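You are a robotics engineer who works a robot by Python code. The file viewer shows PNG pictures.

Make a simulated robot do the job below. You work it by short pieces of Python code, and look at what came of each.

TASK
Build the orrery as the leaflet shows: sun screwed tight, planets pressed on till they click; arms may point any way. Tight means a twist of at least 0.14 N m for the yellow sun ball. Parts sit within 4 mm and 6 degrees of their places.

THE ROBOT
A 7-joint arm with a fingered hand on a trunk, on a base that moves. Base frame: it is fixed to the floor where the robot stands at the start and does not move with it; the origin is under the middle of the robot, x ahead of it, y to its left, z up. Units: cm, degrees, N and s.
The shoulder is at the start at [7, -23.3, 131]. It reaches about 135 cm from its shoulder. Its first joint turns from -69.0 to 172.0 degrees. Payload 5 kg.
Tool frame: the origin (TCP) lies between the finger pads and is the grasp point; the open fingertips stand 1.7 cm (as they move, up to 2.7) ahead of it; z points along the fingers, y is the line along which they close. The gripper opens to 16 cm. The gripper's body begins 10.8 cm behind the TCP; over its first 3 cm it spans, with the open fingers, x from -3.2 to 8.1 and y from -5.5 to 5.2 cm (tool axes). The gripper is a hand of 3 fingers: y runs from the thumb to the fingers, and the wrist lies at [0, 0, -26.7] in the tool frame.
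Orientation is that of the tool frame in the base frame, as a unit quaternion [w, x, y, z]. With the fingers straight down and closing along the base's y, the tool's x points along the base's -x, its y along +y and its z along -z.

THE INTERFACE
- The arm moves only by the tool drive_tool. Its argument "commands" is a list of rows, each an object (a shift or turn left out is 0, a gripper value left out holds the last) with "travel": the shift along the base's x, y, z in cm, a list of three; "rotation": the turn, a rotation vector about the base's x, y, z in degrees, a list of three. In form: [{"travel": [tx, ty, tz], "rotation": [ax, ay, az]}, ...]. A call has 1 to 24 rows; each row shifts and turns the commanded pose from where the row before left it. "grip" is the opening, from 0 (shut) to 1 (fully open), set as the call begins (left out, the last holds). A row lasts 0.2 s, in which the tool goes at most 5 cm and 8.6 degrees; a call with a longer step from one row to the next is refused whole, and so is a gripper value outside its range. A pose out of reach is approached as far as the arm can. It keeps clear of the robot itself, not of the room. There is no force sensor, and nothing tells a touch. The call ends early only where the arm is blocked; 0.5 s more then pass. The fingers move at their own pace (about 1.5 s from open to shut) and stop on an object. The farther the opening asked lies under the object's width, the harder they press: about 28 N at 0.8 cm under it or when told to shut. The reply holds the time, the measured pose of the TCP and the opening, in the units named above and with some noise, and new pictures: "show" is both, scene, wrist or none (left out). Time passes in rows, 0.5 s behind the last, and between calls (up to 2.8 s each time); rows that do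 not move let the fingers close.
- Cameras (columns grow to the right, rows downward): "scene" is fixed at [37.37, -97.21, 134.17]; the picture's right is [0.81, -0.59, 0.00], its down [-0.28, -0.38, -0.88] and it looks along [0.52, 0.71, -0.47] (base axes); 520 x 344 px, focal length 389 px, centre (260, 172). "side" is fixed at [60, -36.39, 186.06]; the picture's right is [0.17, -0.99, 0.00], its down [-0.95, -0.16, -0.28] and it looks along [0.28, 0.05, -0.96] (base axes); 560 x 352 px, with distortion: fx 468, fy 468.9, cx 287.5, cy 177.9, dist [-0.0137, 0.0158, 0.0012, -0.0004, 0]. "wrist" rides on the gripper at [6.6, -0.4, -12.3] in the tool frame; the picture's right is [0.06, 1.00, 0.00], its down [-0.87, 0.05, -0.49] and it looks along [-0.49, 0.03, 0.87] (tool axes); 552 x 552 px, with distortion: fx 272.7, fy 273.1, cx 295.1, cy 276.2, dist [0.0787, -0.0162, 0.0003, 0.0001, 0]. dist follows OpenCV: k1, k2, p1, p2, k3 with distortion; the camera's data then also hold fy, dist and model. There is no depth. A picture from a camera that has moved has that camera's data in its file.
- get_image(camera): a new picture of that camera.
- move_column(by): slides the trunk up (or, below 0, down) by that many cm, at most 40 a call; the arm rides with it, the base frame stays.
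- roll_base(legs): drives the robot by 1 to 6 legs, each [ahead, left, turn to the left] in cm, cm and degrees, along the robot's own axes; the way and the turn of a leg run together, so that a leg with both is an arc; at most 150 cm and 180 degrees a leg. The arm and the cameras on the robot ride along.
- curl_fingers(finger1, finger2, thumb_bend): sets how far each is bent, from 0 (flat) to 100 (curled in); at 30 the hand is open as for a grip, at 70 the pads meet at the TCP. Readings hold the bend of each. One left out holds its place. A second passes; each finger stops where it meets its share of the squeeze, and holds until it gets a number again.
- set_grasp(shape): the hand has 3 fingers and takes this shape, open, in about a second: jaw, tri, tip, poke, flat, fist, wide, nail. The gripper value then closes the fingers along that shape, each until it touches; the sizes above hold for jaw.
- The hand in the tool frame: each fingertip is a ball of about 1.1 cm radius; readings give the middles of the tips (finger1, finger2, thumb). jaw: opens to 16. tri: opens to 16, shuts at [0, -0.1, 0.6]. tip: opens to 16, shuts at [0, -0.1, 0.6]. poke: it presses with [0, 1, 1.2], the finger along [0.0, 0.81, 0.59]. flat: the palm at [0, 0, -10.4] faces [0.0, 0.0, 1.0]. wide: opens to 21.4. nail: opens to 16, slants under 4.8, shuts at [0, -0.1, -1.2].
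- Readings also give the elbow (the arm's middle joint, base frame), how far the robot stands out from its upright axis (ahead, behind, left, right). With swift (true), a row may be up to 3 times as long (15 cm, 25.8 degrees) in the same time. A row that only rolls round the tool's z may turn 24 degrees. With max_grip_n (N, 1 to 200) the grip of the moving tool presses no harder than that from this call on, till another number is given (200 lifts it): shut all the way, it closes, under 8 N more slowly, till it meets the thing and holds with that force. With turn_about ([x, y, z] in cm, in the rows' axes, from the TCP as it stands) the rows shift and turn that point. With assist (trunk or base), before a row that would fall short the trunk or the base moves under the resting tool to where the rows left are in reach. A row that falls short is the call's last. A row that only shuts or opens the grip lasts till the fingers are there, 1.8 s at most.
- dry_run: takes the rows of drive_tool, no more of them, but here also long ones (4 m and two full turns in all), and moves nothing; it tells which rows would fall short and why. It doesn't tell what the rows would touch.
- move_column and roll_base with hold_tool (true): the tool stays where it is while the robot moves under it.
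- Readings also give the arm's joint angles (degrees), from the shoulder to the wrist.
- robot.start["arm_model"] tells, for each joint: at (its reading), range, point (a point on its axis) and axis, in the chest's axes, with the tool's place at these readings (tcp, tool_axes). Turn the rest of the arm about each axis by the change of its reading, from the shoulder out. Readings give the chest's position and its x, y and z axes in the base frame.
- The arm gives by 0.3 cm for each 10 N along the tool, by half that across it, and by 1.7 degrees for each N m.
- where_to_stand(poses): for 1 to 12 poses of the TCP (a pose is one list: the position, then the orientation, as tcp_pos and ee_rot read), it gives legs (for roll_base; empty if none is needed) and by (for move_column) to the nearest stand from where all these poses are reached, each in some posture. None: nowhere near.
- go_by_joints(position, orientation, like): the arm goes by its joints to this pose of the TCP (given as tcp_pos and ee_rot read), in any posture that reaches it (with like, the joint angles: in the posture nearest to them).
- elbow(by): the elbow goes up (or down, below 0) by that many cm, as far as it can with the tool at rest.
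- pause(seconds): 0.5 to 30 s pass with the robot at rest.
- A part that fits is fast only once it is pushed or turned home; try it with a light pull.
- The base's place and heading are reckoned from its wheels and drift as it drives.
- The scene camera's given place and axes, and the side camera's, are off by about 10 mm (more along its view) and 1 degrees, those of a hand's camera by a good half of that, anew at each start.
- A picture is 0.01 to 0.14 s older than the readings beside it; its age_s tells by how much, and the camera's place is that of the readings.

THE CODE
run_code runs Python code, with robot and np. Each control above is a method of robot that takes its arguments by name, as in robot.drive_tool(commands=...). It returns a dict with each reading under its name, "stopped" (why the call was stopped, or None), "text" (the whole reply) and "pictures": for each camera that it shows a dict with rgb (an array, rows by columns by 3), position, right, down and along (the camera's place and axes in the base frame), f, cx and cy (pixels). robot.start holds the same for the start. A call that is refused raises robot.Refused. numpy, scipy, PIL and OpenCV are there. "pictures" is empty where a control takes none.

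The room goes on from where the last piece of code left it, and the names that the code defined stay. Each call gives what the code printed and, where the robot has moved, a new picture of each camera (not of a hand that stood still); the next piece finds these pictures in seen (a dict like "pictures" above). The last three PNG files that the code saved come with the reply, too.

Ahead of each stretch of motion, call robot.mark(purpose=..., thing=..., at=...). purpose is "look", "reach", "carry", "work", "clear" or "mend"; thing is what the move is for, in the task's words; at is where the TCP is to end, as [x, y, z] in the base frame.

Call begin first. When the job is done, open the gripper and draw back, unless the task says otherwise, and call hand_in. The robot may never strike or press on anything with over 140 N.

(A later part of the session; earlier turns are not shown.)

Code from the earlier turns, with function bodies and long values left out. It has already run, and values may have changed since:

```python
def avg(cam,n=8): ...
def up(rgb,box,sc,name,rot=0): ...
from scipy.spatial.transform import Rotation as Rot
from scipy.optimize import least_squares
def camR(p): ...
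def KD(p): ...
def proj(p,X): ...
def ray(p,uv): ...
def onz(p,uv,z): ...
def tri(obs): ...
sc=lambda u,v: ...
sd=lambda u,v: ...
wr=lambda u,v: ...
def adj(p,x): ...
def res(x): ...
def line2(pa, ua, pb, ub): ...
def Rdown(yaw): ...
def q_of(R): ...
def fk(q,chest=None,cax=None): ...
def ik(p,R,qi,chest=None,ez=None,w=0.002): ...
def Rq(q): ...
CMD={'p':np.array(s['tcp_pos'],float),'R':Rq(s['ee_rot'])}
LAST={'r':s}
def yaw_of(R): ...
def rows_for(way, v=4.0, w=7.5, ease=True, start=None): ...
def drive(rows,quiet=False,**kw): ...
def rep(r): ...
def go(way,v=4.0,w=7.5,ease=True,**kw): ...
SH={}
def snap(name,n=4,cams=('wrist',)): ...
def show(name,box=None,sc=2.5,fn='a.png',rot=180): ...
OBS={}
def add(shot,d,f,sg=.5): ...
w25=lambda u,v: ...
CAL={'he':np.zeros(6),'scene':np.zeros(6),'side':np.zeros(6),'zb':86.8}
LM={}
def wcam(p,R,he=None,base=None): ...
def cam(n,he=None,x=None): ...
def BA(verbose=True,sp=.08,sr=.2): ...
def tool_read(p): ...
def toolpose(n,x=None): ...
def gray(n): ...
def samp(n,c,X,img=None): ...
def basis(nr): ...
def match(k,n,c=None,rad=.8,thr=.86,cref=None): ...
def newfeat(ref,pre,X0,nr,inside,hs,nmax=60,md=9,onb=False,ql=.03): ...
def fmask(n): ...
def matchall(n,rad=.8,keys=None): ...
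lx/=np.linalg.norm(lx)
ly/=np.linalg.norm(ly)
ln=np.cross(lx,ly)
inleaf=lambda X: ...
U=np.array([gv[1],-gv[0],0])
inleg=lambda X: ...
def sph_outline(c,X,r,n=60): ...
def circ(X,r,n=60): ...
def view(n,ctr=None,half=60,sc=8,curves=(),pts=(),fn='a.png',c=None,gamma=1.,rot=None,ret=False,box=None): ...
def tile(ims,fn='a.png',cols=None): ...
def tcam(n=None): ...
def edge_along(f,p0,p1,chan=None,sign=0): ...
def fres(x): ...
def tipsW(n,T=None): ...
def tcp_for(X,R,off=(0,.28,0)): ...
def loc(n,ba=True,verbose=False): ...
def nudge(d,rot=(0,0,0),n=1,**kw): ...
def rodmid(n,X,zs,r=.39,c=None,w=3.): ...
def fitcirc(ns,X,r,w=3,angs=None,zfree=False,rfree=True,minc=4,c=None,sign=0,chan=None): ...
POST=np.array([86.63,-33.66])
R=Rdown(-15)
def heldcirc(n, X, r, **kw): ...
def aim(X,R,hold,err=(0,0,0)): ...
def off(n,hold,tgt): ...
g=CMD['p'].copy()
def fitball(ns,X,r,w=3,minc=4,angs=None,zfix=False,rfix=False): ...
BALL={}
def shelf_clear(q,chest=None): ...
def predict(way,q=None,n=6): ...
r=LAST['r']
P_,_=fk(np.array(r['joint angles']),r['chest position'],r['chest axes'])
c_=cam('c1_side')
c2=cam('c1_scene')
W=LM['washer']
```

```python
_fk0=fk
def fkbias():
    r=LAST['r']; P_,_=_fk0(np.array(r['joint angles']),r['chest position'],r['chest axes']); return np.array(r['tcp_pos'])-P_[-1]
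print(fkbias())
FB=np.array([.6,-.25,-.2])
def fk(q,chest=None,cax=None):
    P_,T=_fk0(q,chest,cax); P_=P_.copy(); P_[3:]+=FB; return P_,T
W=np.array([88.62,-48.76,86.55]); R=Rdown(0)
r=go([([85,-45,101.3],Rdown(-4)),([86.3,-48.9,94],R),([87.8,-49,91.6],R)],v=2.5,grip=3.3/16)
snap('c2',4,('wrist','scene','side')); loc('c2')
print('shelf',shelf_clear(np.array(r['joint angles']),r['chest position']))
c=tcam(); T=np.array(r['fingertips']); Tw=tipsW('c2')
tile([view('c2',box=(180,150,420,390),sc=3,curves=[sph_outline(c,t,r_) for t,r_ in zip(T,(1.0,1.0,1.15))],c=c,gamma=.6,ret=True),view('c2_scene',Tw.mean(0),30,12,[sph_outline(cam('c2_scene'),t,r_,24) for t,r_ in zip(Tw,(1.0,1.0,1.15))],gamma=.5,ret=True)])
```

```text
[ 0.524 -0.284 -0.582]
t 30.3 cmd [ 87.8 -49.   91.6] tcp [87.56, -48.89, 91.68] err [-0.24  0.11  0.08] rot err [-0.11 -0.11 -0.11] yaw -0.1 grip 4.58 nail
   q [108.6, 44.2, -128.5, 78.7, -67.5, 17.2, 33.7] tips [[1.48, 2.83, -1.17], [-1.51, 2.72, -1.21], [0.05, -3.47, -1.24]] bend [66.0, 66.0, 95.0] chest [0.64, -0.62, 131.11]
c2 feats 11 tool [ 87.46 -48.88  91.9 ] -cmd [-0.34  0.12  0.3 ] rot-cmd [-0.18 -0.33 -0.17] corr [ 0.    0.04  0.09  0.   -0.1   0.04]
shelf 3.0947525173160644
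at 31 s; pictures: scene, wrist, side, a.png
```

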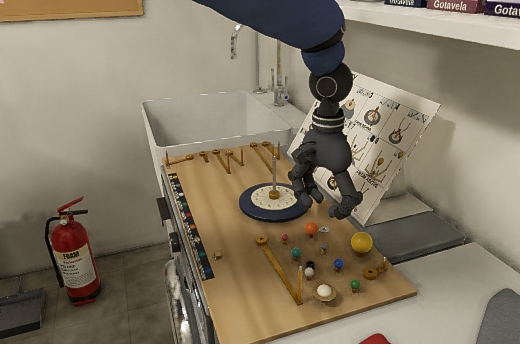

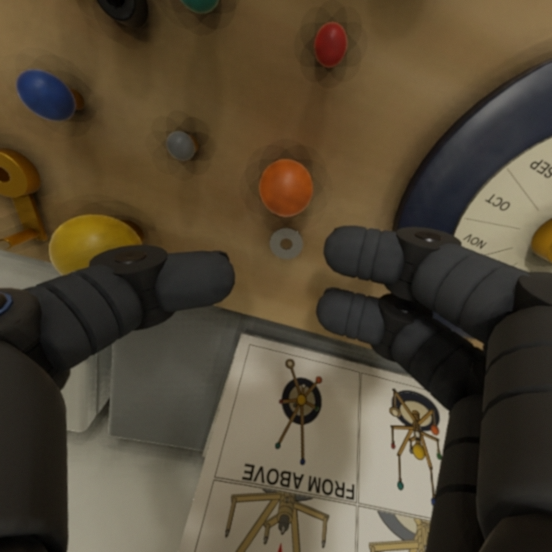

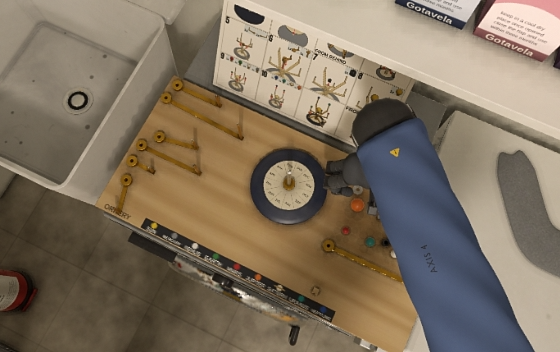

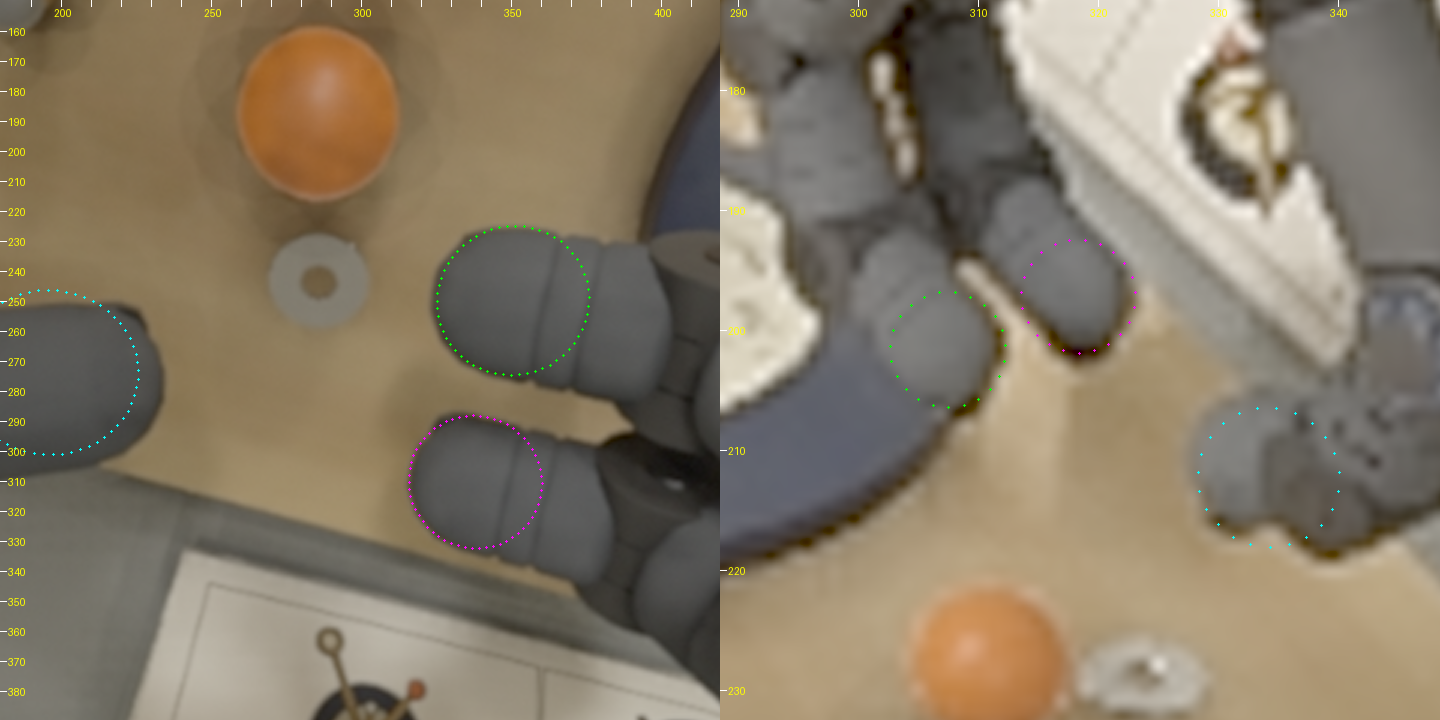

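```python
c=tcam()
def onx(uv,x):
    d=ray(c,uv)[0]; return (c['position']+d*(x-c['position'][0])/d[0]).round(2)
for nm,uv,x in(('a1 th d',(39,248),1.3),('a2 th d',(88,252),1.3),('a3 th d',(174,252),1.3),('a3 th m',(25,300),1.7),('b1 th d',(230,256),1.3),('b1 th m',(101,291),1.7),('c2 th d',(128,257),1.3),
  ('a1 f d',(521,240),2.65),('a2 f d',(494,238),2.65),('a3 f d',(404,227),2.65),('a3 f2 d',(380,297),-.35),('a3 f m',(508,278),2.8),('b1 f d',(347,222),2.65),('b1 f2 d',(337,288),-.35),('b1 f m',(444,268),2.8),('c2 f d',(426,237),2.65),('c2 f2 d',(403,310),-.35)): print(nm,onx(uv,x))
view('c2_scene',box=(280,140,380,240),sc=12,gamma=.5,fn='a.png')
view('c2',box=(0,180,552,420),sc=2.7,gamma=.55,fn='b.png')
```

```text
a1 th d [ 1.3  -8.42 -2.15]
a2 th d [ 1.3  -6.76 -2.25]
a3 th d [ 1.3  -3.99 -1.86]
a3 th m [ 1.7  -5.82 -5.76]
b1 th d [ 1.3  -1.89 -1.94]
b1 th m [ 1.7  -4.45 -5.25]
c2 th d [ 1.3  -5.32 -2.47]
a1 f d [ 2.65  8.23 -2.35]
a2 f d [ 2.65  7.4  -2.26]
a3 f d [ 2.65  4.61 -1.48]
a3 f2 d [-0.35  4.28 -1.73]
a3 f m [ 2.8   5.66 -5.47]
b1 f d [ 2.65  2.52 -1.21]
b1 f2 d [-0.35  2.54 -1.18]
b1 f m [ 2.8   4.34 -5.09]
c2 f d [ 2.65  5.02 -2.45]
c2 f2 d [-0.35  4.95 -2.58]
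at 31 s; pictures: a.png, b.png
```

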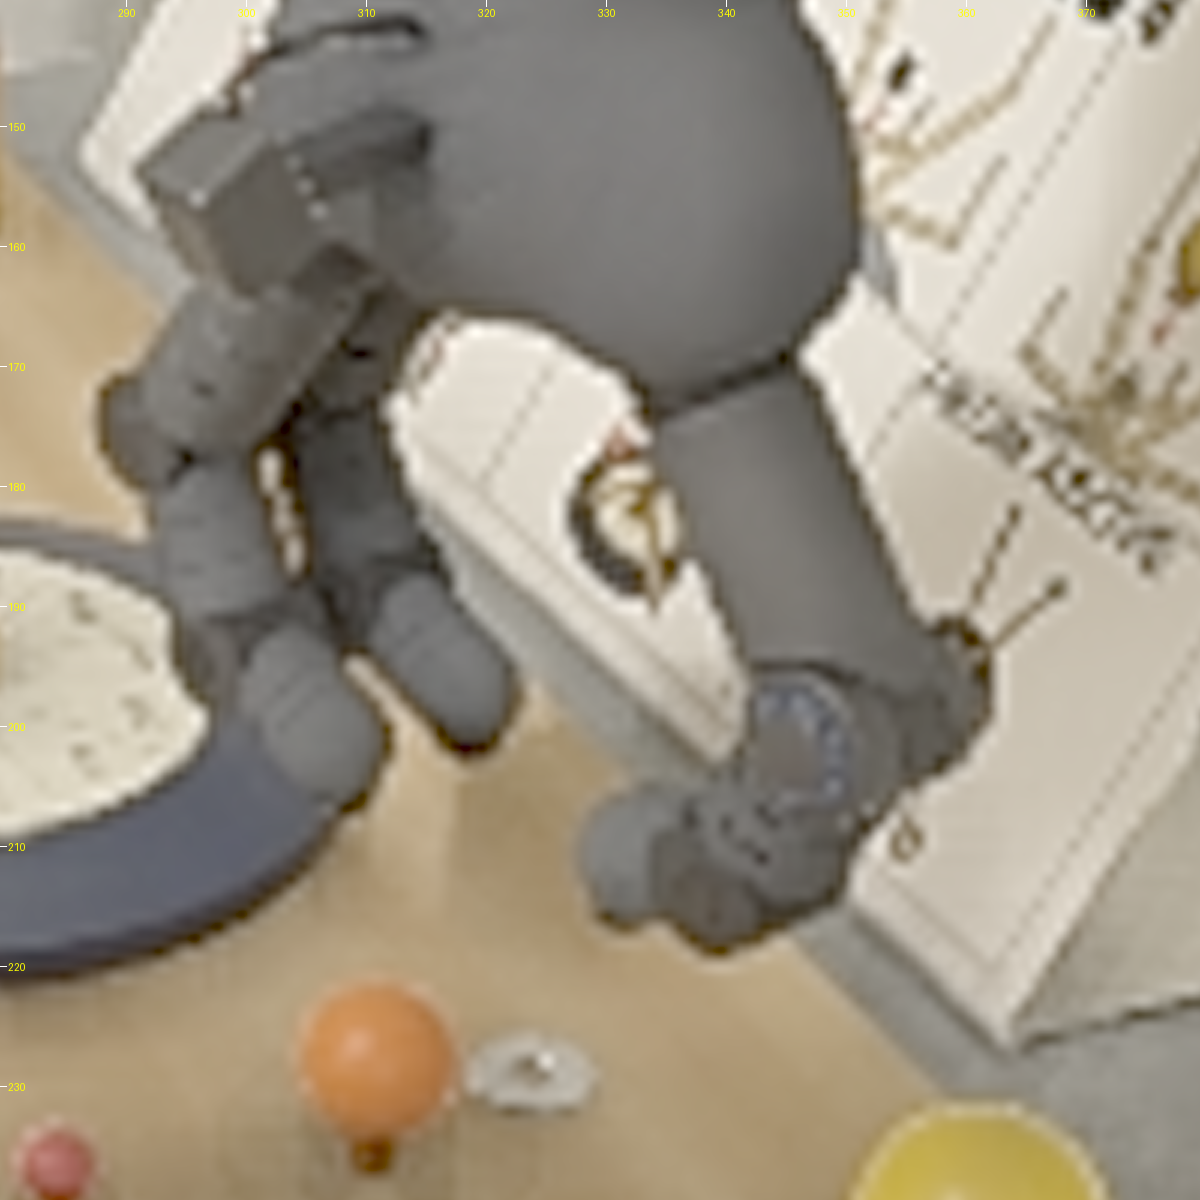

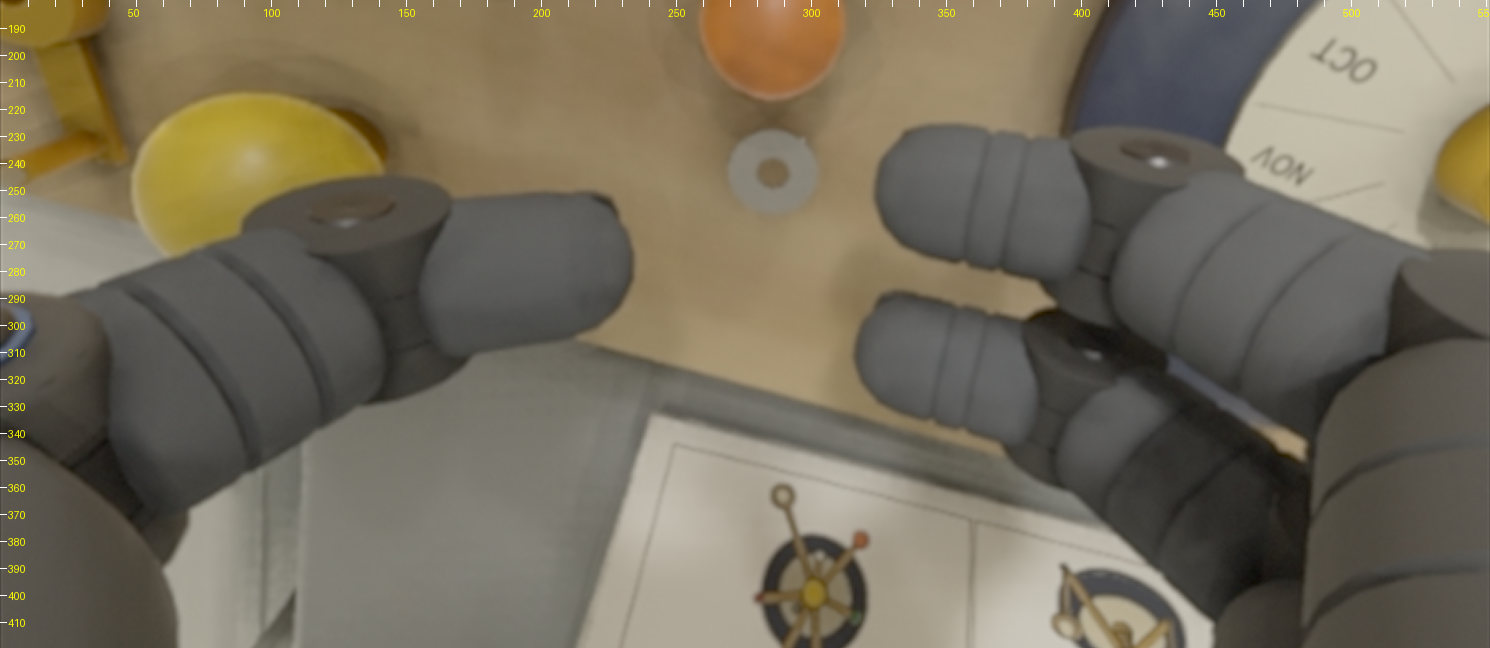

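```python
zb=CAL['zb']; R=Rdown(-20); ERR=np.array([-.25,.05,.28])
g=aim([W[0],W[1],zb+.8],R,[0,.1,0],ERR)
r=go([(g+[0,0,2.2],Rdown(-16)),(g,R)],v=1.5,w=6)
snap('c3',4,('wrist','scene'))
p,R_=toolpose('c3'); print(p,p-CMD['p'],'shelf',shelf_clear(np.array(r['joint angles']),r['chest position']))
c=tcam(); Wt=R_.inv().apply(W-p); print(Wt,heldcirc('c3',Wt,1.13,w=6,chan=[-.5,-.5,1],minc=1.5))
T=np.array(r['fingertips']); Tw=tipsW('c3')
tile([view('c3',box=(200,180,380,360),sc=4,curves=[sph_outline(c,t,r_) for t,r_ in zip(T,(1.0,1.0,1.15))]+[circ(Wt,1.13)],c=c,gamma=.6,ret=True),view('c3_scene',Tw.mean(0),30,12,gamma=.5,ret=True)])
```

```text
t 32.2 cmd [ 88.84 -48.9   86.9 ] tcp [88.66, -48.77, 87.02] err [-0.18  0.13  0.12] rot err [-0.19  0.27  0.08] yaw -19.9 grip 3.41 nail
   q [102.5, 43.4, -124.5, 74.6, -67.4, 15.1, 51.4] tips [[1.49, 2.58, -1.15], [-1.47, 2.74, -1.16], [0.02, -2.95, -1.21]] bend [67.0, 67.0, 52.0] chest [0.66, -0.63, 131.11]
[ 88.599 -48.769  87.078] [-0.237  0.135  0.181] shelf 2.719160198049212
[-0.018  0.018  0.528] (array([0.063, 0.071, 0.528]), np.float64(1.1153491868722225), np.float64(0.008556331432400088), 60)
at 32 s; pictures: scene, wrist, side, a.png
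```

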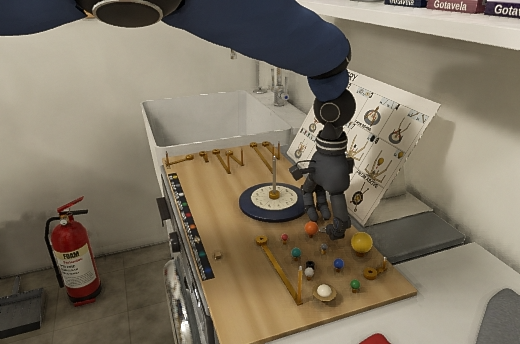

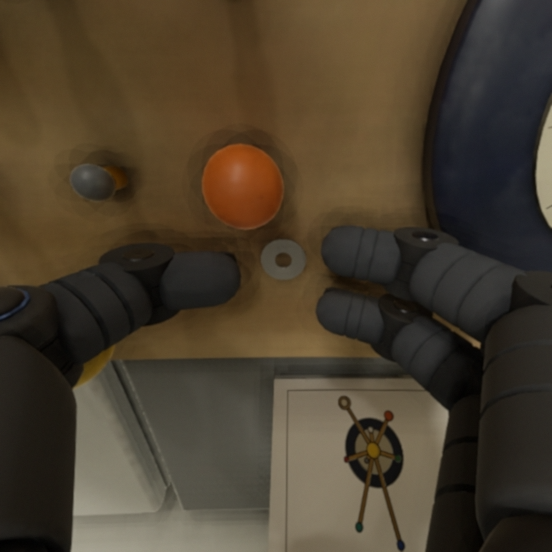

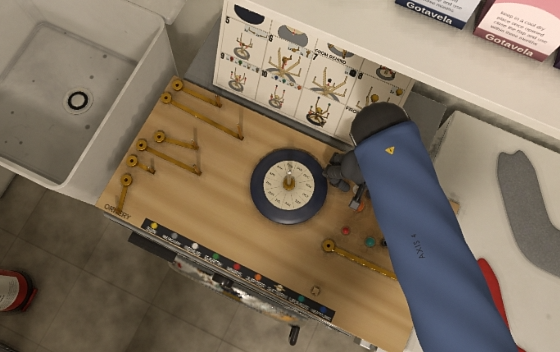

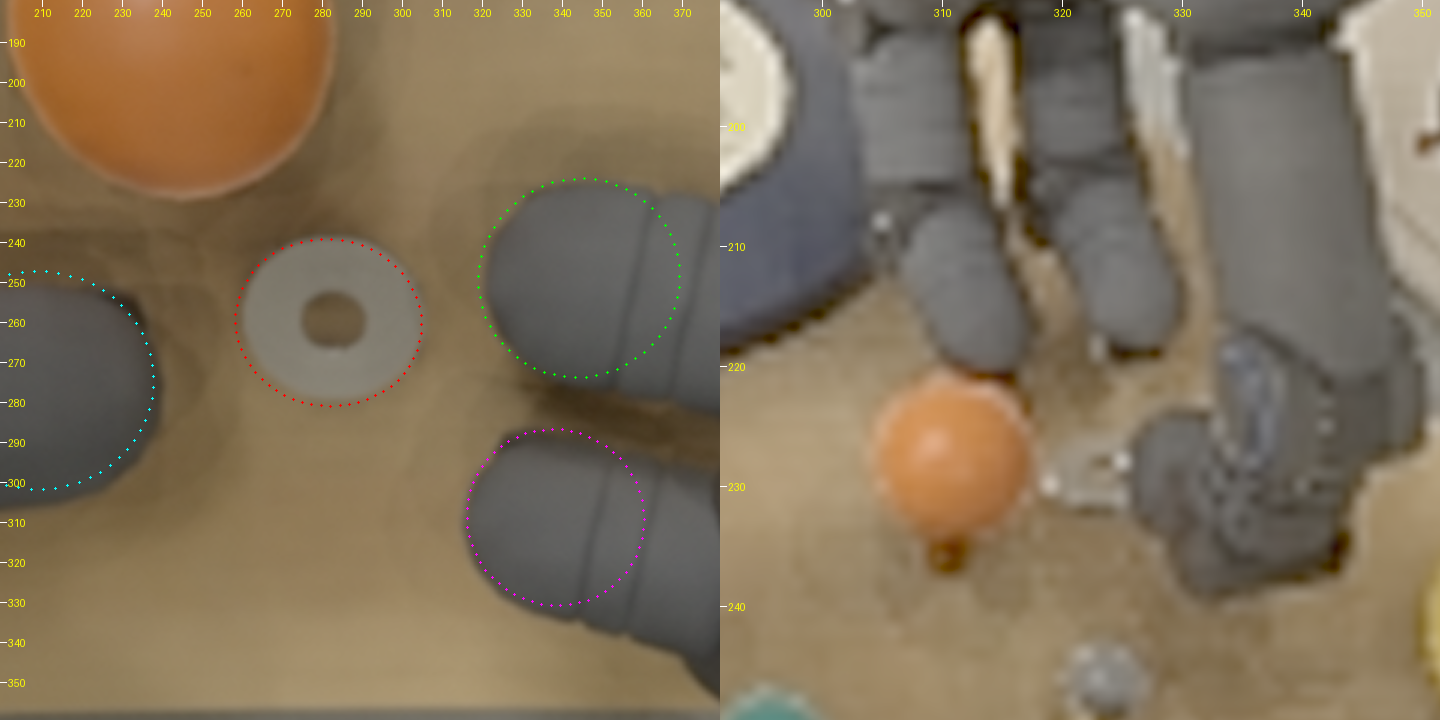

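```python
r=drive([{'travel':[-.03,0,-.45]},{'travel':[0,0,-.35]}])
snap('c4',3); print(toolpose('c4')[0])
r=nudge([0,0,0],n=5,grip=0,max_grip_n=5)
snap('c5',4,('wrist','scene')); print(toolpose('c5')[0])
tile([view(n,box=(200,180,380,360),sc=4,gamma=.6,ret=True) for n in('c4','c5')])
```

```text
t 33.1 cmd [ 88.81 -48.9   86.1 ] tcp [88.64, -48.95, 86.2] err [-0.17 -0.05  0.1 ] rot err [-0.21  0.15  0.08] yaw -19.9 grip 3.41 nail
   q [102.8, 43.2, -125.9, 74.9, -66.1, 15.4, 51.9] tips [[1.49, 2.58, -1.15], [-1.47, 2.74, -1.16], [0.02, -2.95, -1.21]] bend [67.0, 67.0, 52.0] chest [0.67, -0.66, 130.79]
[ 88.619 -48.873  86.324]
t 35.2 cmd [ 88.81 -48.9   86.1 ] tcp [88.63, -48.96, 86.17] err [-0.18 -0.06  0.07] rot err [-0.21  0.15  0.08] yaw -19.9 grip 0.0 nail
   q [102.8, 43.2, -125.9, 74.8, -66.1, 15.4, 51.9] tips [[1.51, 0.48, -1.14], [-1.44, 0.49, -1.2], [-0.04, -0.94, -1.4]] bend [76.0, 76.0, 85.0] chest [0.67, -0.67, 130.82]
[ 88.613 -48.891  86.29 ]
at 38 s; pictures: scene, wrist, side, a.png
```

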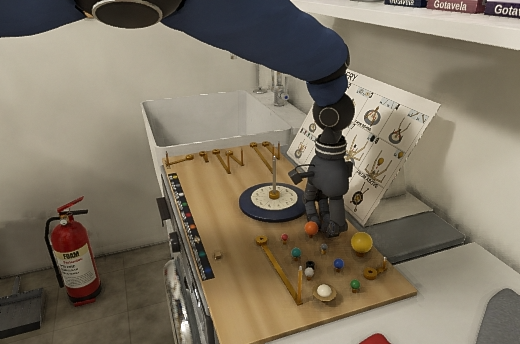

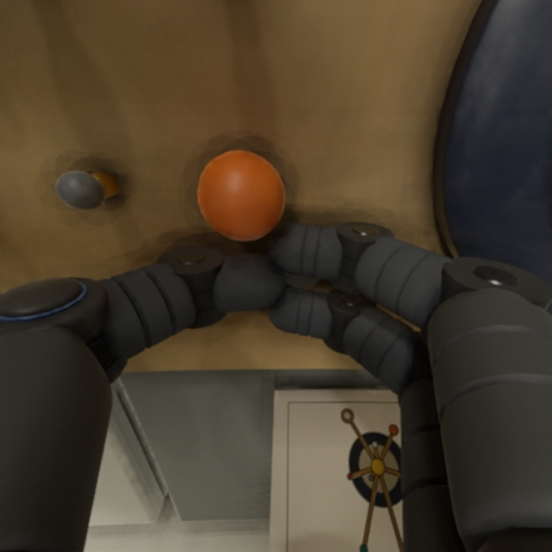

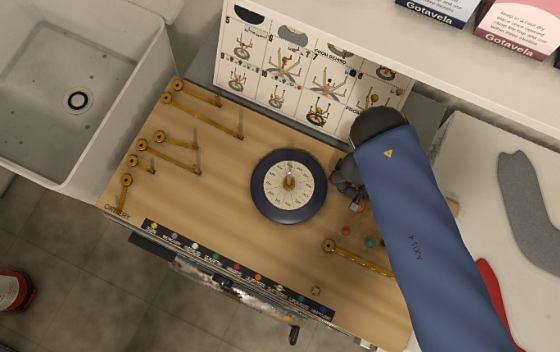

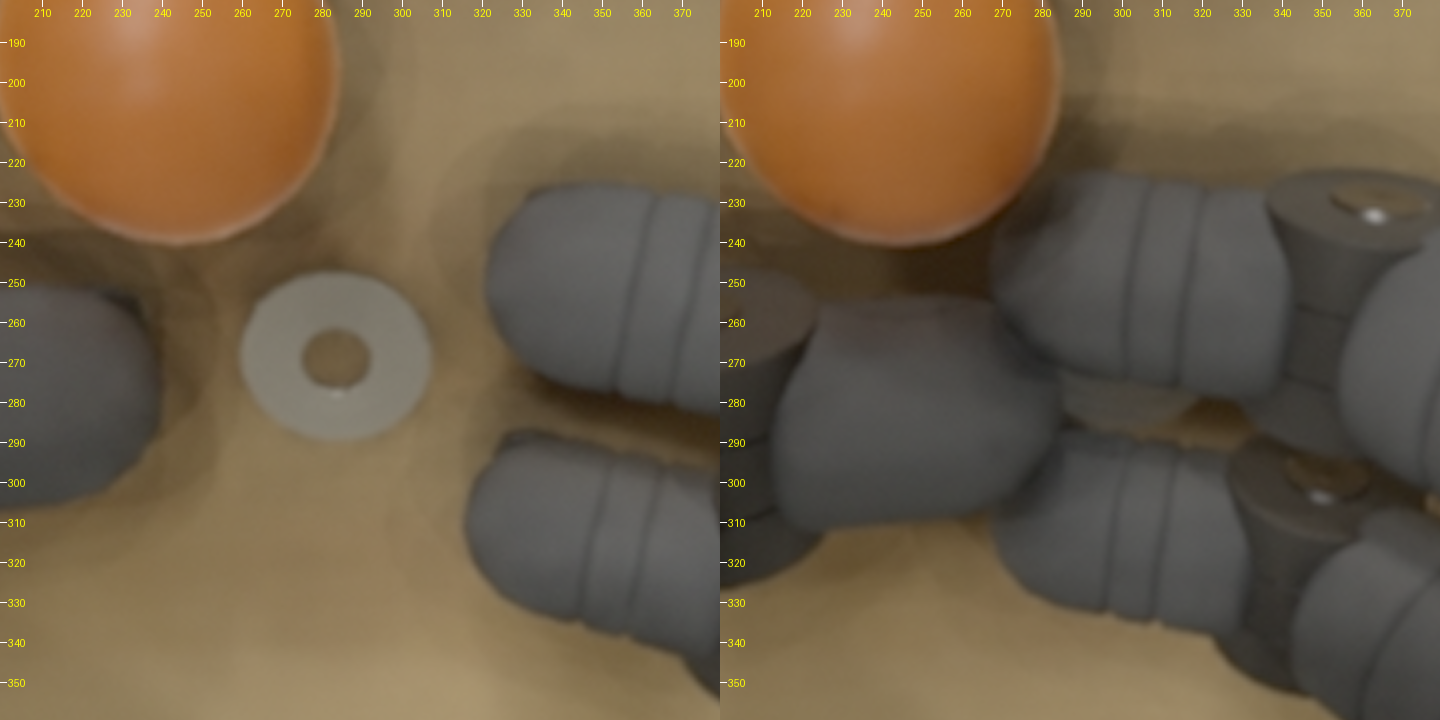

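```python
c=tcam()
def onzt(uv,z): return onz(c,uv,z)[0].round(2)
def ballpose(n,keys):
    out=[]
    for k in keys:
        X,r_=BALL[k]; Y,_,e=fitball([n],X,r_,w=8,rfix=True); out.append(Y-X); print(n,k,(Y-X).round(2),round(e,3))
for n in('c2','c3','c4','c5'): ballpose(n,['jup','mer'])
for n in('c3','c4'):
    p,R_=toolpose(n); Wt=R_.inv().apply(W-p); print(n,Wt,heldcirc(n,Wt,1.13,w=6,chan=[-.5,-.5,1],minc=1.5))
print(heldcirc('c5',[.15,.9,-.25],1.12,w=5,rfree=False,angs=np.arange(135,230,5),minc=1))
print('nail corners',[onzt(u,-.12) for u in((234,253),(331,227),(327,287))])
view('c5',box=(255,235,345,305),sc=14,gamma=.45,fn='a.png')
tile([view(n,[88.6,-48.7,87],16,22,gamma=.5,ret=True) for n in('c3_scene','c5_scene')],'b.png')
```

```text
c2 jup [-0.12 -0.01  0.56] 0.009
c2 mer [-0.11  0.3   0.79] 0.006
c3 jup [-0.06  0.17  0.35] 0.004
c3 mer [-0.06  0.17  0.05] 0.009
c4 jup [0.07 0.09 0.36] 0.003
c4 mer [0.08 0.13 0.12] 0.01
c5 jup [0.08 0.08 0.32] 0.004
c5 mer [0.08 0.09 0.06] 0.007
c3 [-0.018  0.018  0.528] (array([0.063, 0.071, 0.528]), np.float64(1.1153491868722225), np.float64(0.008556331432400088), 60)
c4 [ 0.038  0.106 -0.226] (array([-0.061,  0.142, -0.226]), np.float64(1.1183262503097036), np.float64(0.008091501976889348), 58)
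(array([ 0.063,  1.128, -0.25 ]), np.float64(1.12), np.float64(0.03758353886442656), 19)
nail corners [array([ 0.58, -2.13, -0.12]), array([ 2.05,  2.1 , -0.12]), array([-0.97,  2.28, -0.12])]
at 38 s; pictures: a.png, b.png
```

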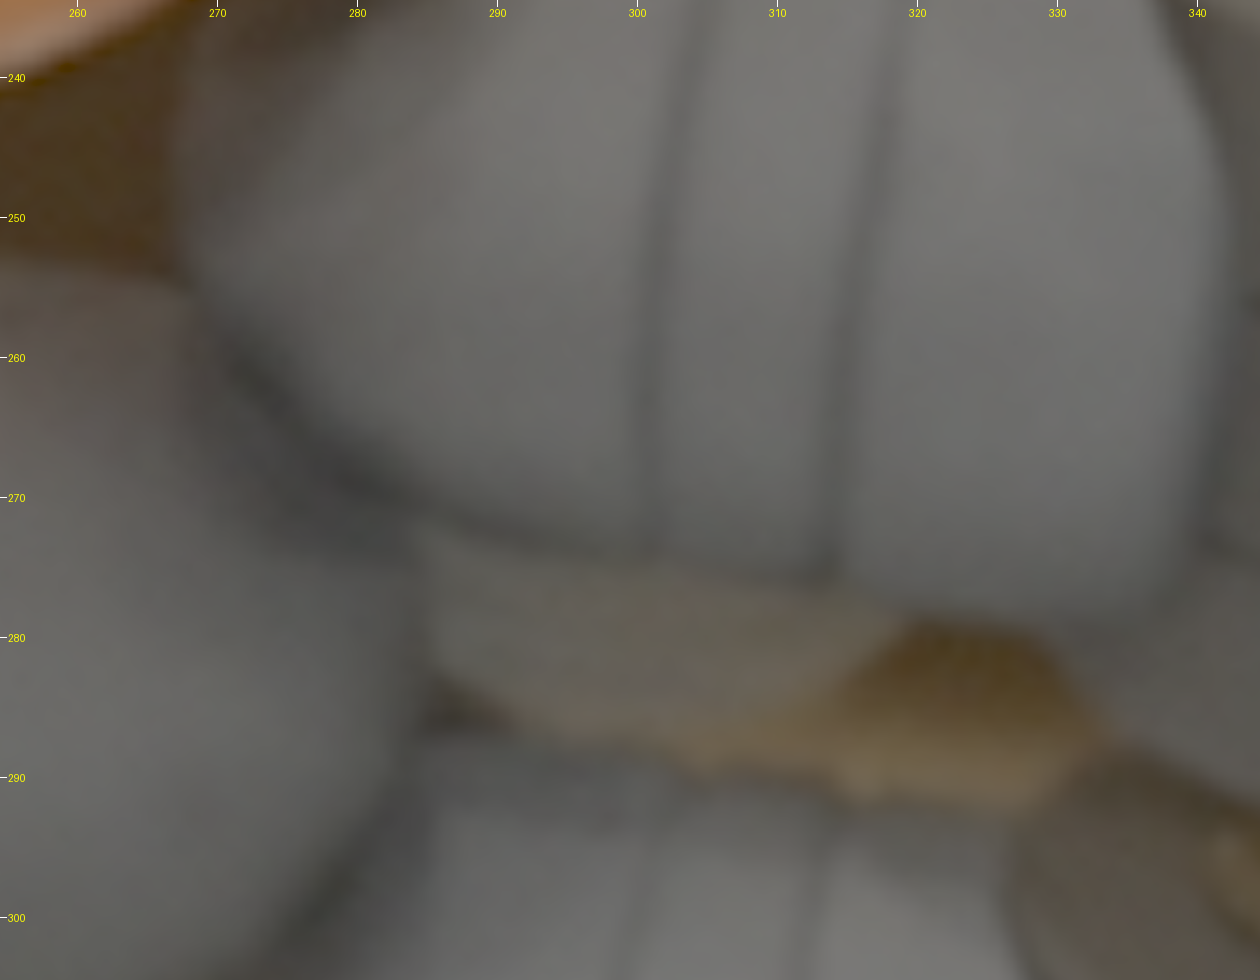

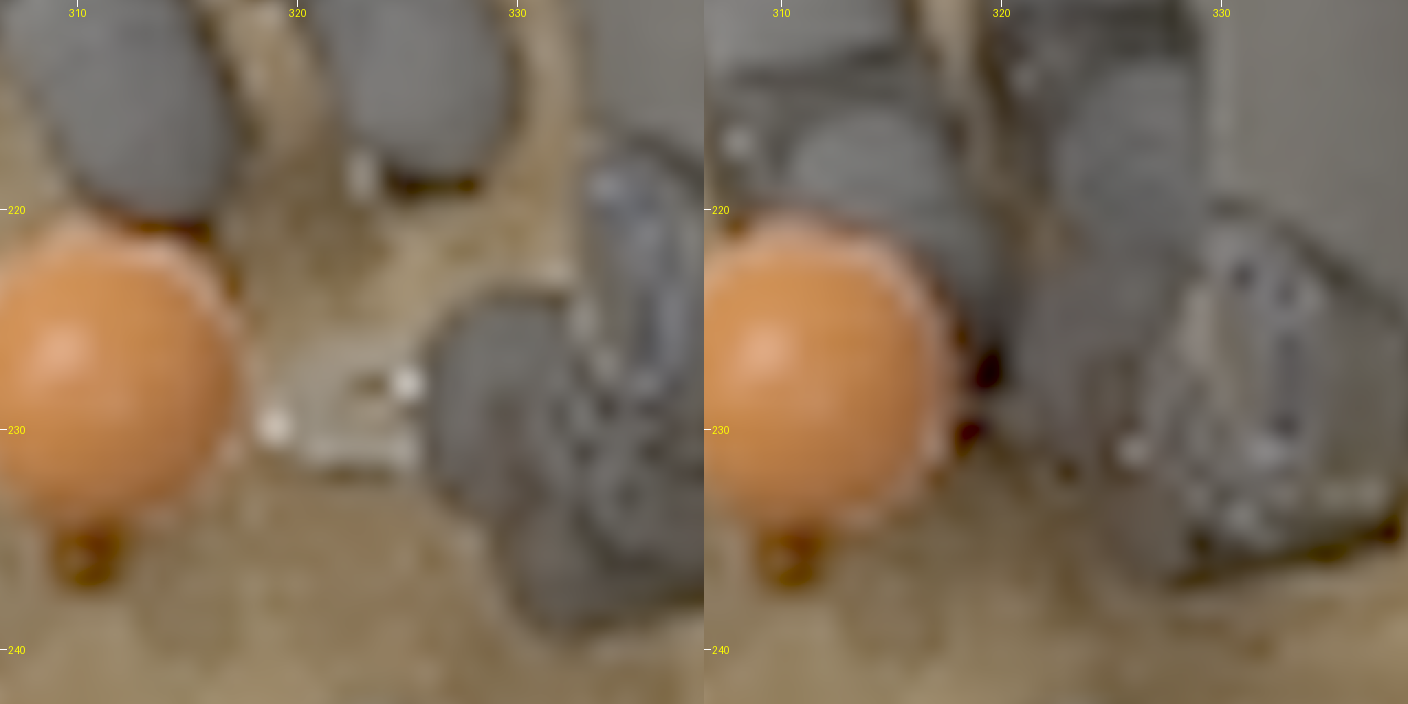

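```python
robot.mark(purpose='mend',thing='washer',at=[89.6,-48.3,86.2])
r=drive([{'travel':[0,0,.5]},{'travel':[0,0,.5]}])
snap('c6',4,('wrist',)); print(toolpose('c6')[0])
tile([view(n,box=(200,180,380,360),sc=4,gamma=.5,ret=True) for n in('c5','c6')])
```

```text
t 39.3 cmd [ 88.81 -48.9   87.1 ] tcp [88.51, -48.98, 87.21] err [-0.3  -0.08  0.11] rot err [-0.21  0.15  0.08] yaw -19.9 grip 0.0 nail
   q [103.4, 43.4, -125.7, 75.1, -66.9, 15.6, 51.8] tips [[1.51, 0.48, -1.14], [-1.44, 0.49, -1.2], [-0.04, -0.94, -1.4]] bend [76.0, 76.0, 85.0] chest [0.65, -0.66, 130.82]
[ 88.577 -48.874  87.179]
at 41 s; pictures: scene, wrist, side, a.png
```

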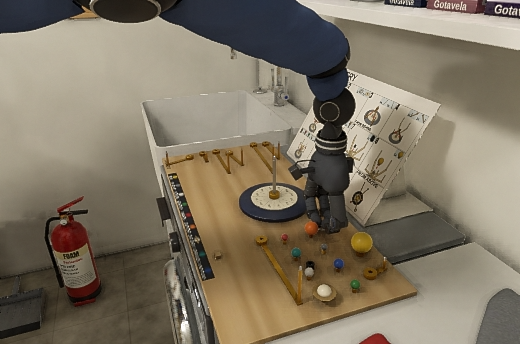

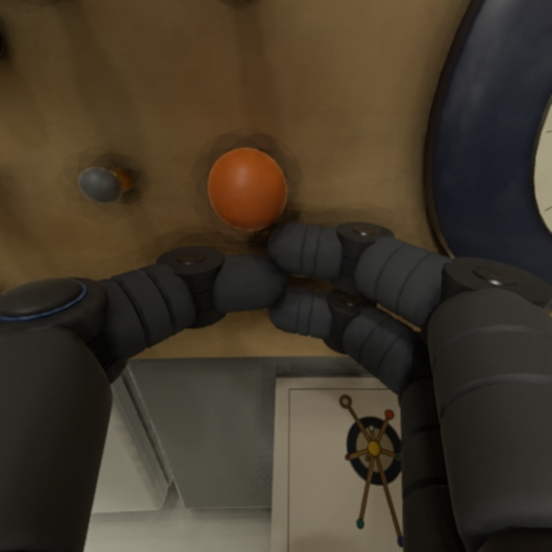

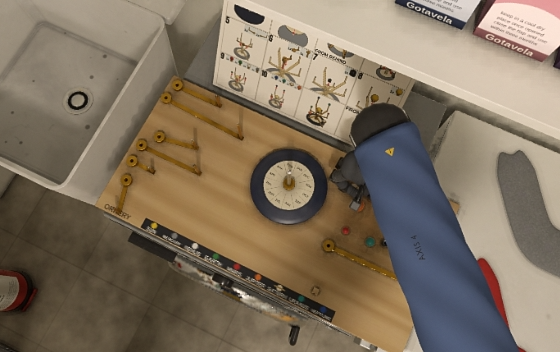

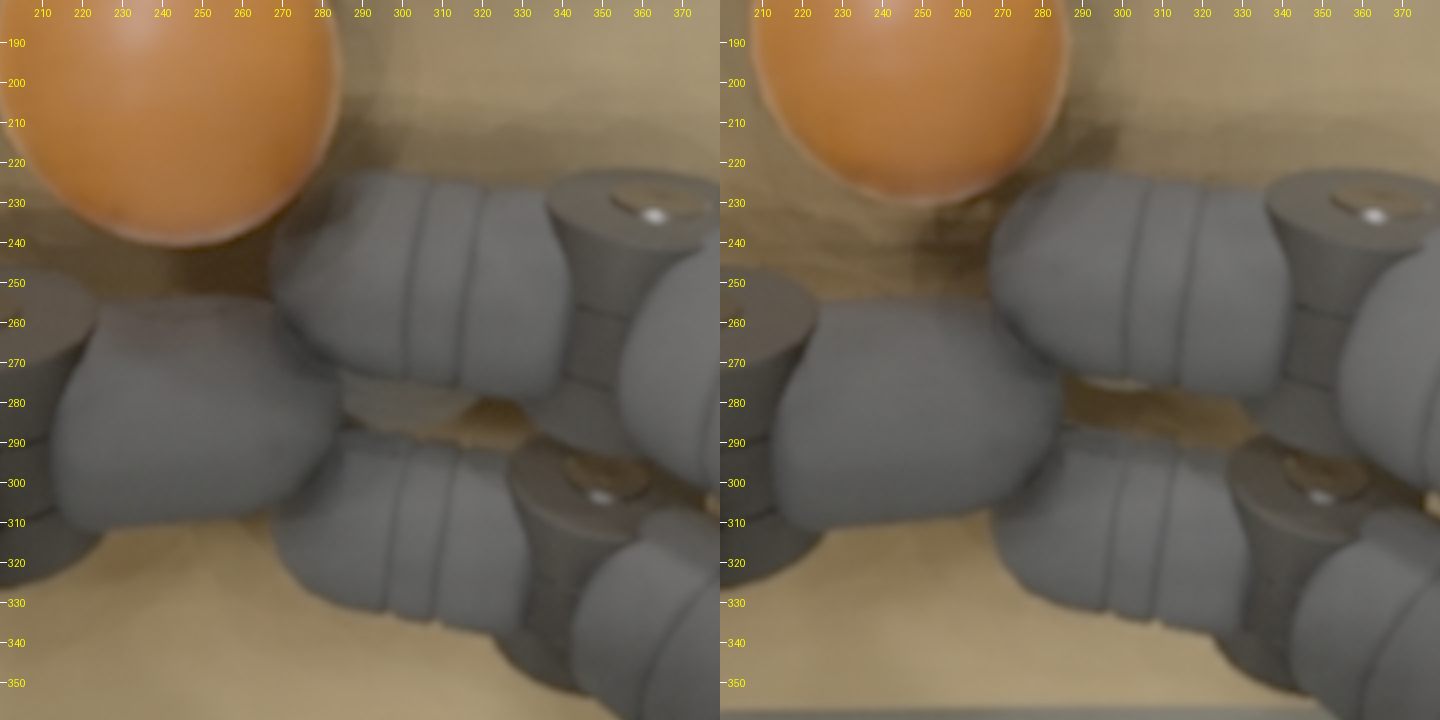

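```python
p,R_=toolpose('c5'); W=p+R_.apply([.06,1.0,-.25]); print(W)
d=R_.apply([.06-.78,1.0-.05,0]); d[2]=0
r=drive([{'travel':list(d/2)}]*2+[{'travel':[0,0,0]}],grip=3.4/16)
snap('c7',4,('wrist',))
def ballobs(n,keys=None,w=5):
    c=cam(n); cnt=0
    if 'fm' not in SH[n]: fmask(n)
    for k in keys or BALL:
        X,r_=BALL[k]; u=proj(c,X)[0]
        if (X-c['position'])@c['along']<3 or not(15<u[0]<537 and 15<u[1]<537): continue
        try:
            Y,_,e=fitball([n],X,r_,w=w,rfix=True); Y,_,e=fitball([n],Y,r_,w=2.5,rfix=True)
        except Exception: continue
        v=proj(c,Y)[0]; Dd=np.linalg.norm(X-c['position'])
        O=proj(c,sph_outline(c,Y,r_,25)[:-1]); good=0
        for q in O:
            dd=(q-v)/np.linalg.norm(q-v); ee=edge_along(SH[n]['f32'],q-dd*2.5,q+dd*2.5,chan=[[1,0,.3],[-1,1,.3],[0,-1,.3]])
            good+=bool(ee and np.linalg.norm(ee[0]-q)<.7)
        if good>=19 and np.linalg.norm(v-u)<7 and abs(np.linalg.norm(Y-c['position'])/Dd-1)<.07: OBS[(n,k)]=(*v,.3); cnt+=1
    return cnt
print(newfeat('c1','f',LM['lfBL'],ln,inleaf,1.2,50,10),newfeat('c3','f',LM['lfBL'],ln,lambda X:((X-LM['lfBL'])@lx>30)&((X-LM['lfBL'])@lx<41.5)&((X-LM['lfBL'])@ly>.5)&((X-LM['lfBL'])@ly<12),.7,20,8) if not fmask('c3') else 0)
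for it in range(2):
    print([(n,matchall(n),ballobs(n) if '_' not in n else 0) for n in('start','a1','a2','a3','a8','b1','b2','b3','b4','c1','c2','c3','c4','c5','c6','c7','start_side')])
    BA(it==1)
    for k in BALL: BALL[k]=(LM[k].copy(),BALL[k][1])
for n in('c2','c3','c4','c5','c6','c7'): print(n,toolpose(n)[0],toolpose(n)[0]-SH[n]['cmd']['p'])
```

```text
[ 88.896 -47.93   86.539]
t 43.8 cmd [ 89.81 -48.26  87.1 ] tcp [89.41, -48.29, 87.08] err [-0.4  -0.03 -0.02] rot err [-0.19  0.27  0.08] yaw -19.9 grip 3.15 nail
   q [102.9, 42.1, -125.4, 73.5, -67.0, 16.1, 51.6] tips [[1.61, 2.77, -1.18], [-1.53, 2.67, -1.24], [-0.02, -2.92, -1.31]] bend [67.0, 67.0, 51.0] chest [0.67, -0.67, 130.82]
50 20
[('start', 101, 0), ('a1', 77, 6), ('a2', 41, 8), ('a3', 0, 6), ('a8', 56, 6), ('b1', 83, 3), ('b2', 76, 4), ('b3', 68, 3), ('b4', 31, 0), ('c1', 59, 6), ('c2', 45, 4), ('c3', 8, 2), ('c4', 25, 2), ('c5', 16, 2), ('c6', 19, 2), ('c7', 27, 1), ('start_side', 153, 0)]
[('start', 101, 0), ('a1', 76, 6), ('a2', 42, 8), ('a3', 0, 6), ('a8', 56, 6), ('b1', 83, 3), ('b2', 77, 4), ('b3', 68, 3), ('b4', 31, 0), ('c1', 59, 6), ('c2', 46, 4), ('c3', 8, 2), ('c4', 25, 2), ('c5', 16, 2), ('c6', 21, 2), ('c7', 28, 1), ('start_side', 155, 0)]
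he [-0.724  0.77   0.859  0.09  -0.018  0.327] +- [0.031 0.03  0.032 0.068 0.104 0.079]
scene [ 0.24   0.52   1.719  1.207 -0.039 -0.12 ] side [ 1.121 -0.178  0.24  -0.794  0.61  -0.128] zb 86.361 0.053
a1 210 med 0.06 [ 0.01   0.05   0.066 -0.027  0.089  0.028] []
a2 83 med 0.09 [ 0.008 -0.012  0.071  0.019 -0.058 -0.015] [('ga1.27', 2.3)]
a3 11 med 0.06 [ 0.04  -0.017 -0.077 -0.042 -0.054  0.011] []
a4 5 med 0.01 [ 0.091  0.01   0.001  0.015 -0.01  -0.009] []
a8 62 med 0.08 [ 0.048 -0.071 -0.102 -0.09  -0.057 -0.059] []
b1 86 med 0.06 [-0.088  0.052 -0.037 -0.015  0.048  0.149] [('ga1.26', 4.0)]
b2 81 med 0.06 [ 0.024  0.035 -0.072  0.019  0.144  0.022] [('fa1.9', 1.5), ('fa1.43', 1.8)]
b3 71 med 0.06 [-0.069 -0.009 -0.021 -0.014  0.028 -0.016] [('fa1.67', 1.4)]
b4 31 med 0.07 [ 0.005  0.027 -0.007 -0.02  -0.012  0.067] []
c1 114 med 0.07 [-0.054 -0.048 -0.028  0.069  0.03  -0.076] []
c2 50 med 0.07 [ 0.04   0.048  0.088  0.032 -0.009  0.064] []
c3 30 med 0.09 [ 0.086 -0.082  0.03   0.067  0.034 -0.07 ] []
c4 27 med 0.1 [-0.059 -0.01  -0.023 -0.006  0.043 -0.037] [('fc1.7', 2.7)]
c5 18 med 0.07 [-0.059 -0.009 -0.008 -0.121 -0.036 -0.021] []
c6 23 med 0.09 [-0.037 -0.06   0.077 -0.066 -0.06   0.06 ] []
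c7 29 med 0.08 [-0.042  0.048 -0.011 -0.002 -0.03  -0.038] []
start 119 med 0.08 [ 0.05   0.047  0.039  0.037 -0.006 -0.111] []
start_scene 117 med 0.12  []
start_side 196 med 0.08  []
c2 [ 87.5   -48.866  91.893] [-0.3    0.134  0.293]
c3 [ 88.685 -48.851  87.108] [-0.151  0.053  0.211]
c4 [ 88.56  -48.883  86.302] [-0.246  0.021  0.205]
c5 [ 88.554 -48.9    86.283] [-0.252  0.004  0.186]
c6 [ 88.541 -48.935  87.256] [-0.265 -0.031  0.159]
c7 [ 89.528 -48.219  87.205] [-0.278  0.036  0.108]
at 44 s; pictures: scene, wrist, side
```

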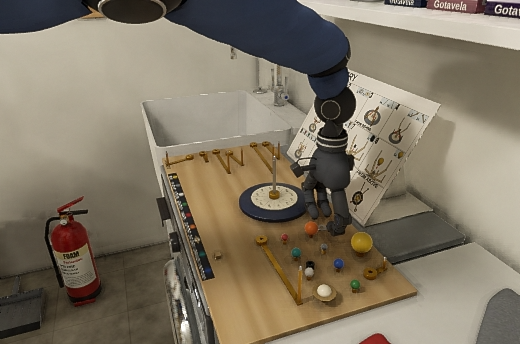

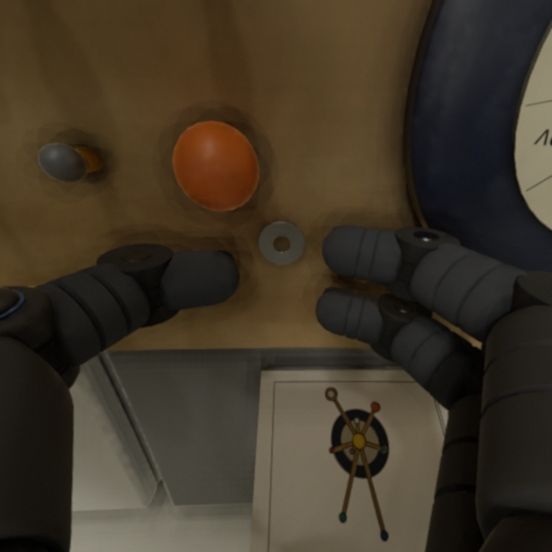

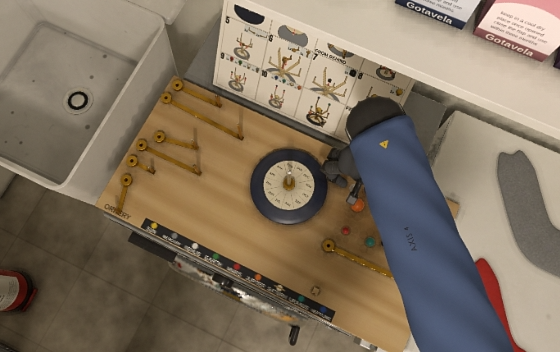

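```python
print(fitcirc(['c1','b2','b3','c2','c3','c4'],[88.62,-48.76,86.55],1.12,zfree=True,chan=[-.5,-.5,1],minc=1.5))
Wn,_,_,_=fitcirc(['c7'],W,1.12,w=6,chan=[-.5,-.5,1],minc=1.5); p,R_=toolpose('c7'); Wt=R_.inv().apply(Wn-p); print(Wn,Wt)
d=R_.apply([Wt[0]-.78,Wt[1]-.05,0]); d[2]=0
r=drive([{'travel':list(d+[0,0,-.6])},{'travel':[0,0,-.45]},{'travel':[0,0,-.3]}])
snap('c8',4); matchall('c8'); ballobs('c8'); BA(False)
p,R_=toolpose('c8'); print(p,p-CMD['p'],R_.inv().apply(Wn-p))
view('c8',box=(200,180,380,360),sc=5,gamma=.5,curves=[circ(Wn,1.12)])
```

```text
(array([ 88.655, -48.773,  86.496]), np.float64(1.134396000304778), np.float64(0.017863927256197565), 359)
[ 88.723 -47.968  86.539] [ 0.842 -0.036  0.667]
t 44.5 cmd [ 89.72 -48.31  85.75] tcp [89.32, -48.27, 85.98] err [-0.4   0.04  0.23] rot err [-0.21  0.15  0.08] yaw -19.9 grip 3.28 nail
   q [102.0, 42.1, -125.2, 73.3, -66.4, 15.7, 51.7] tips [[1.61, 2.77, -1.18], [-1.53, 2.67, -1.24], [-0.02, -2.92, -1.31]] bend [67.0, 67.0, 52.0] chest [0.66, -0.65, 130.83]
[ 89.466 -48.16   86.136] [-0.253  0.155  0.39 ] [ 0.765 -0.073 -0.401]
at 45 s; pictures: scene, wrist, side, a.png
```

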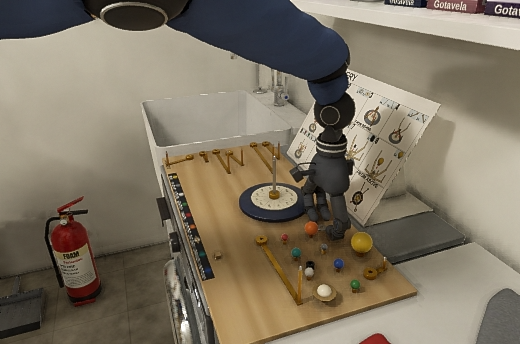

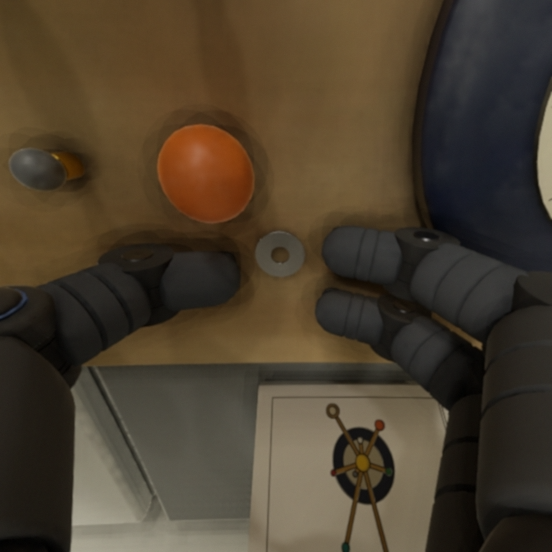

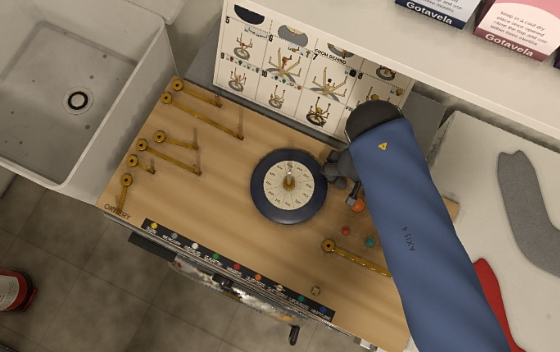

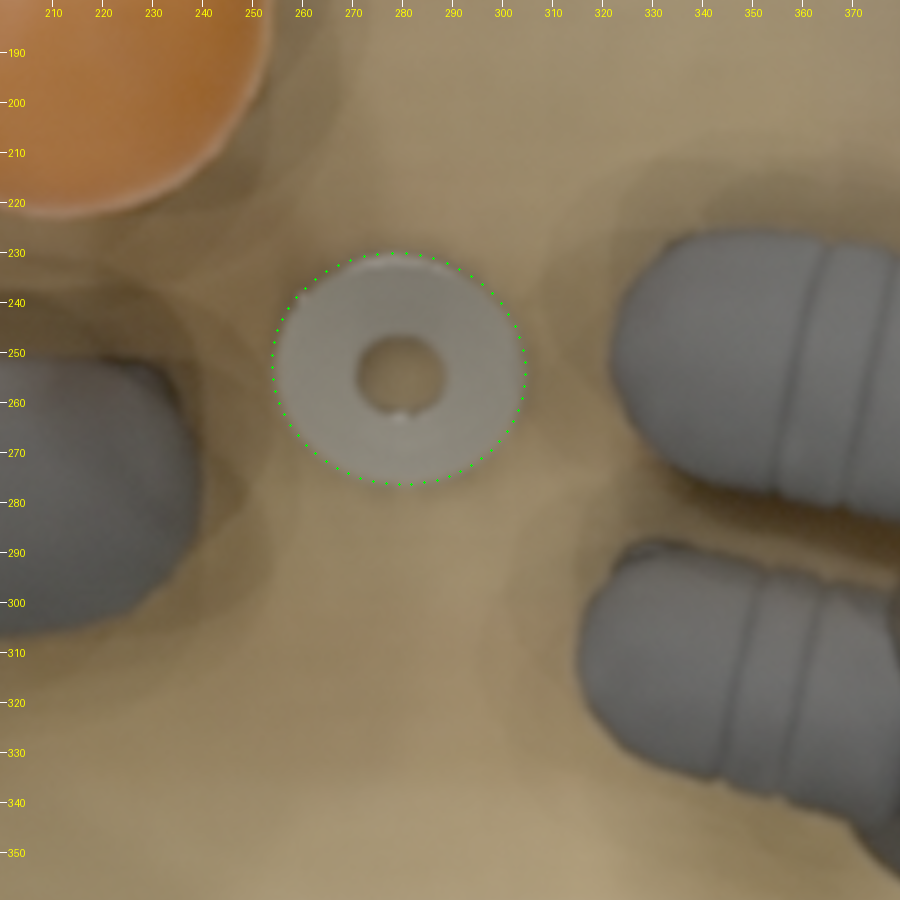

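```python
r=nudge([0,0,0],n=3,grip=0,max_grip_n=5)
snap('c9',4,('wrist',))
tile([view(n,box=(200,180,380,360),sc=4,gamma=.5,ret=True) for n in('c8','c9')])
```

```text
t 45.6 cmd [ 89.72 -48.31  85.75] tcp [89.55, -48.11, 86.06] err [-0.17  0.2   0.31] rot err [-0.09  0.13  0.08] yaw -19.9 grip 1.46 nail
   q [102.0, 42.1, -125.2, 73.2, -66.3, 15.7, 51.6] tips [[1.54, 1.6, -1.09], [-1.52, 1.69, -1.23], [-0.1, -2.01, -1.35]] bend [72.0, 72.0, 57.0] chest [0.63, -0.61, 130.82]
at 46 s; pictures: scene, wrist, side, a.png
```

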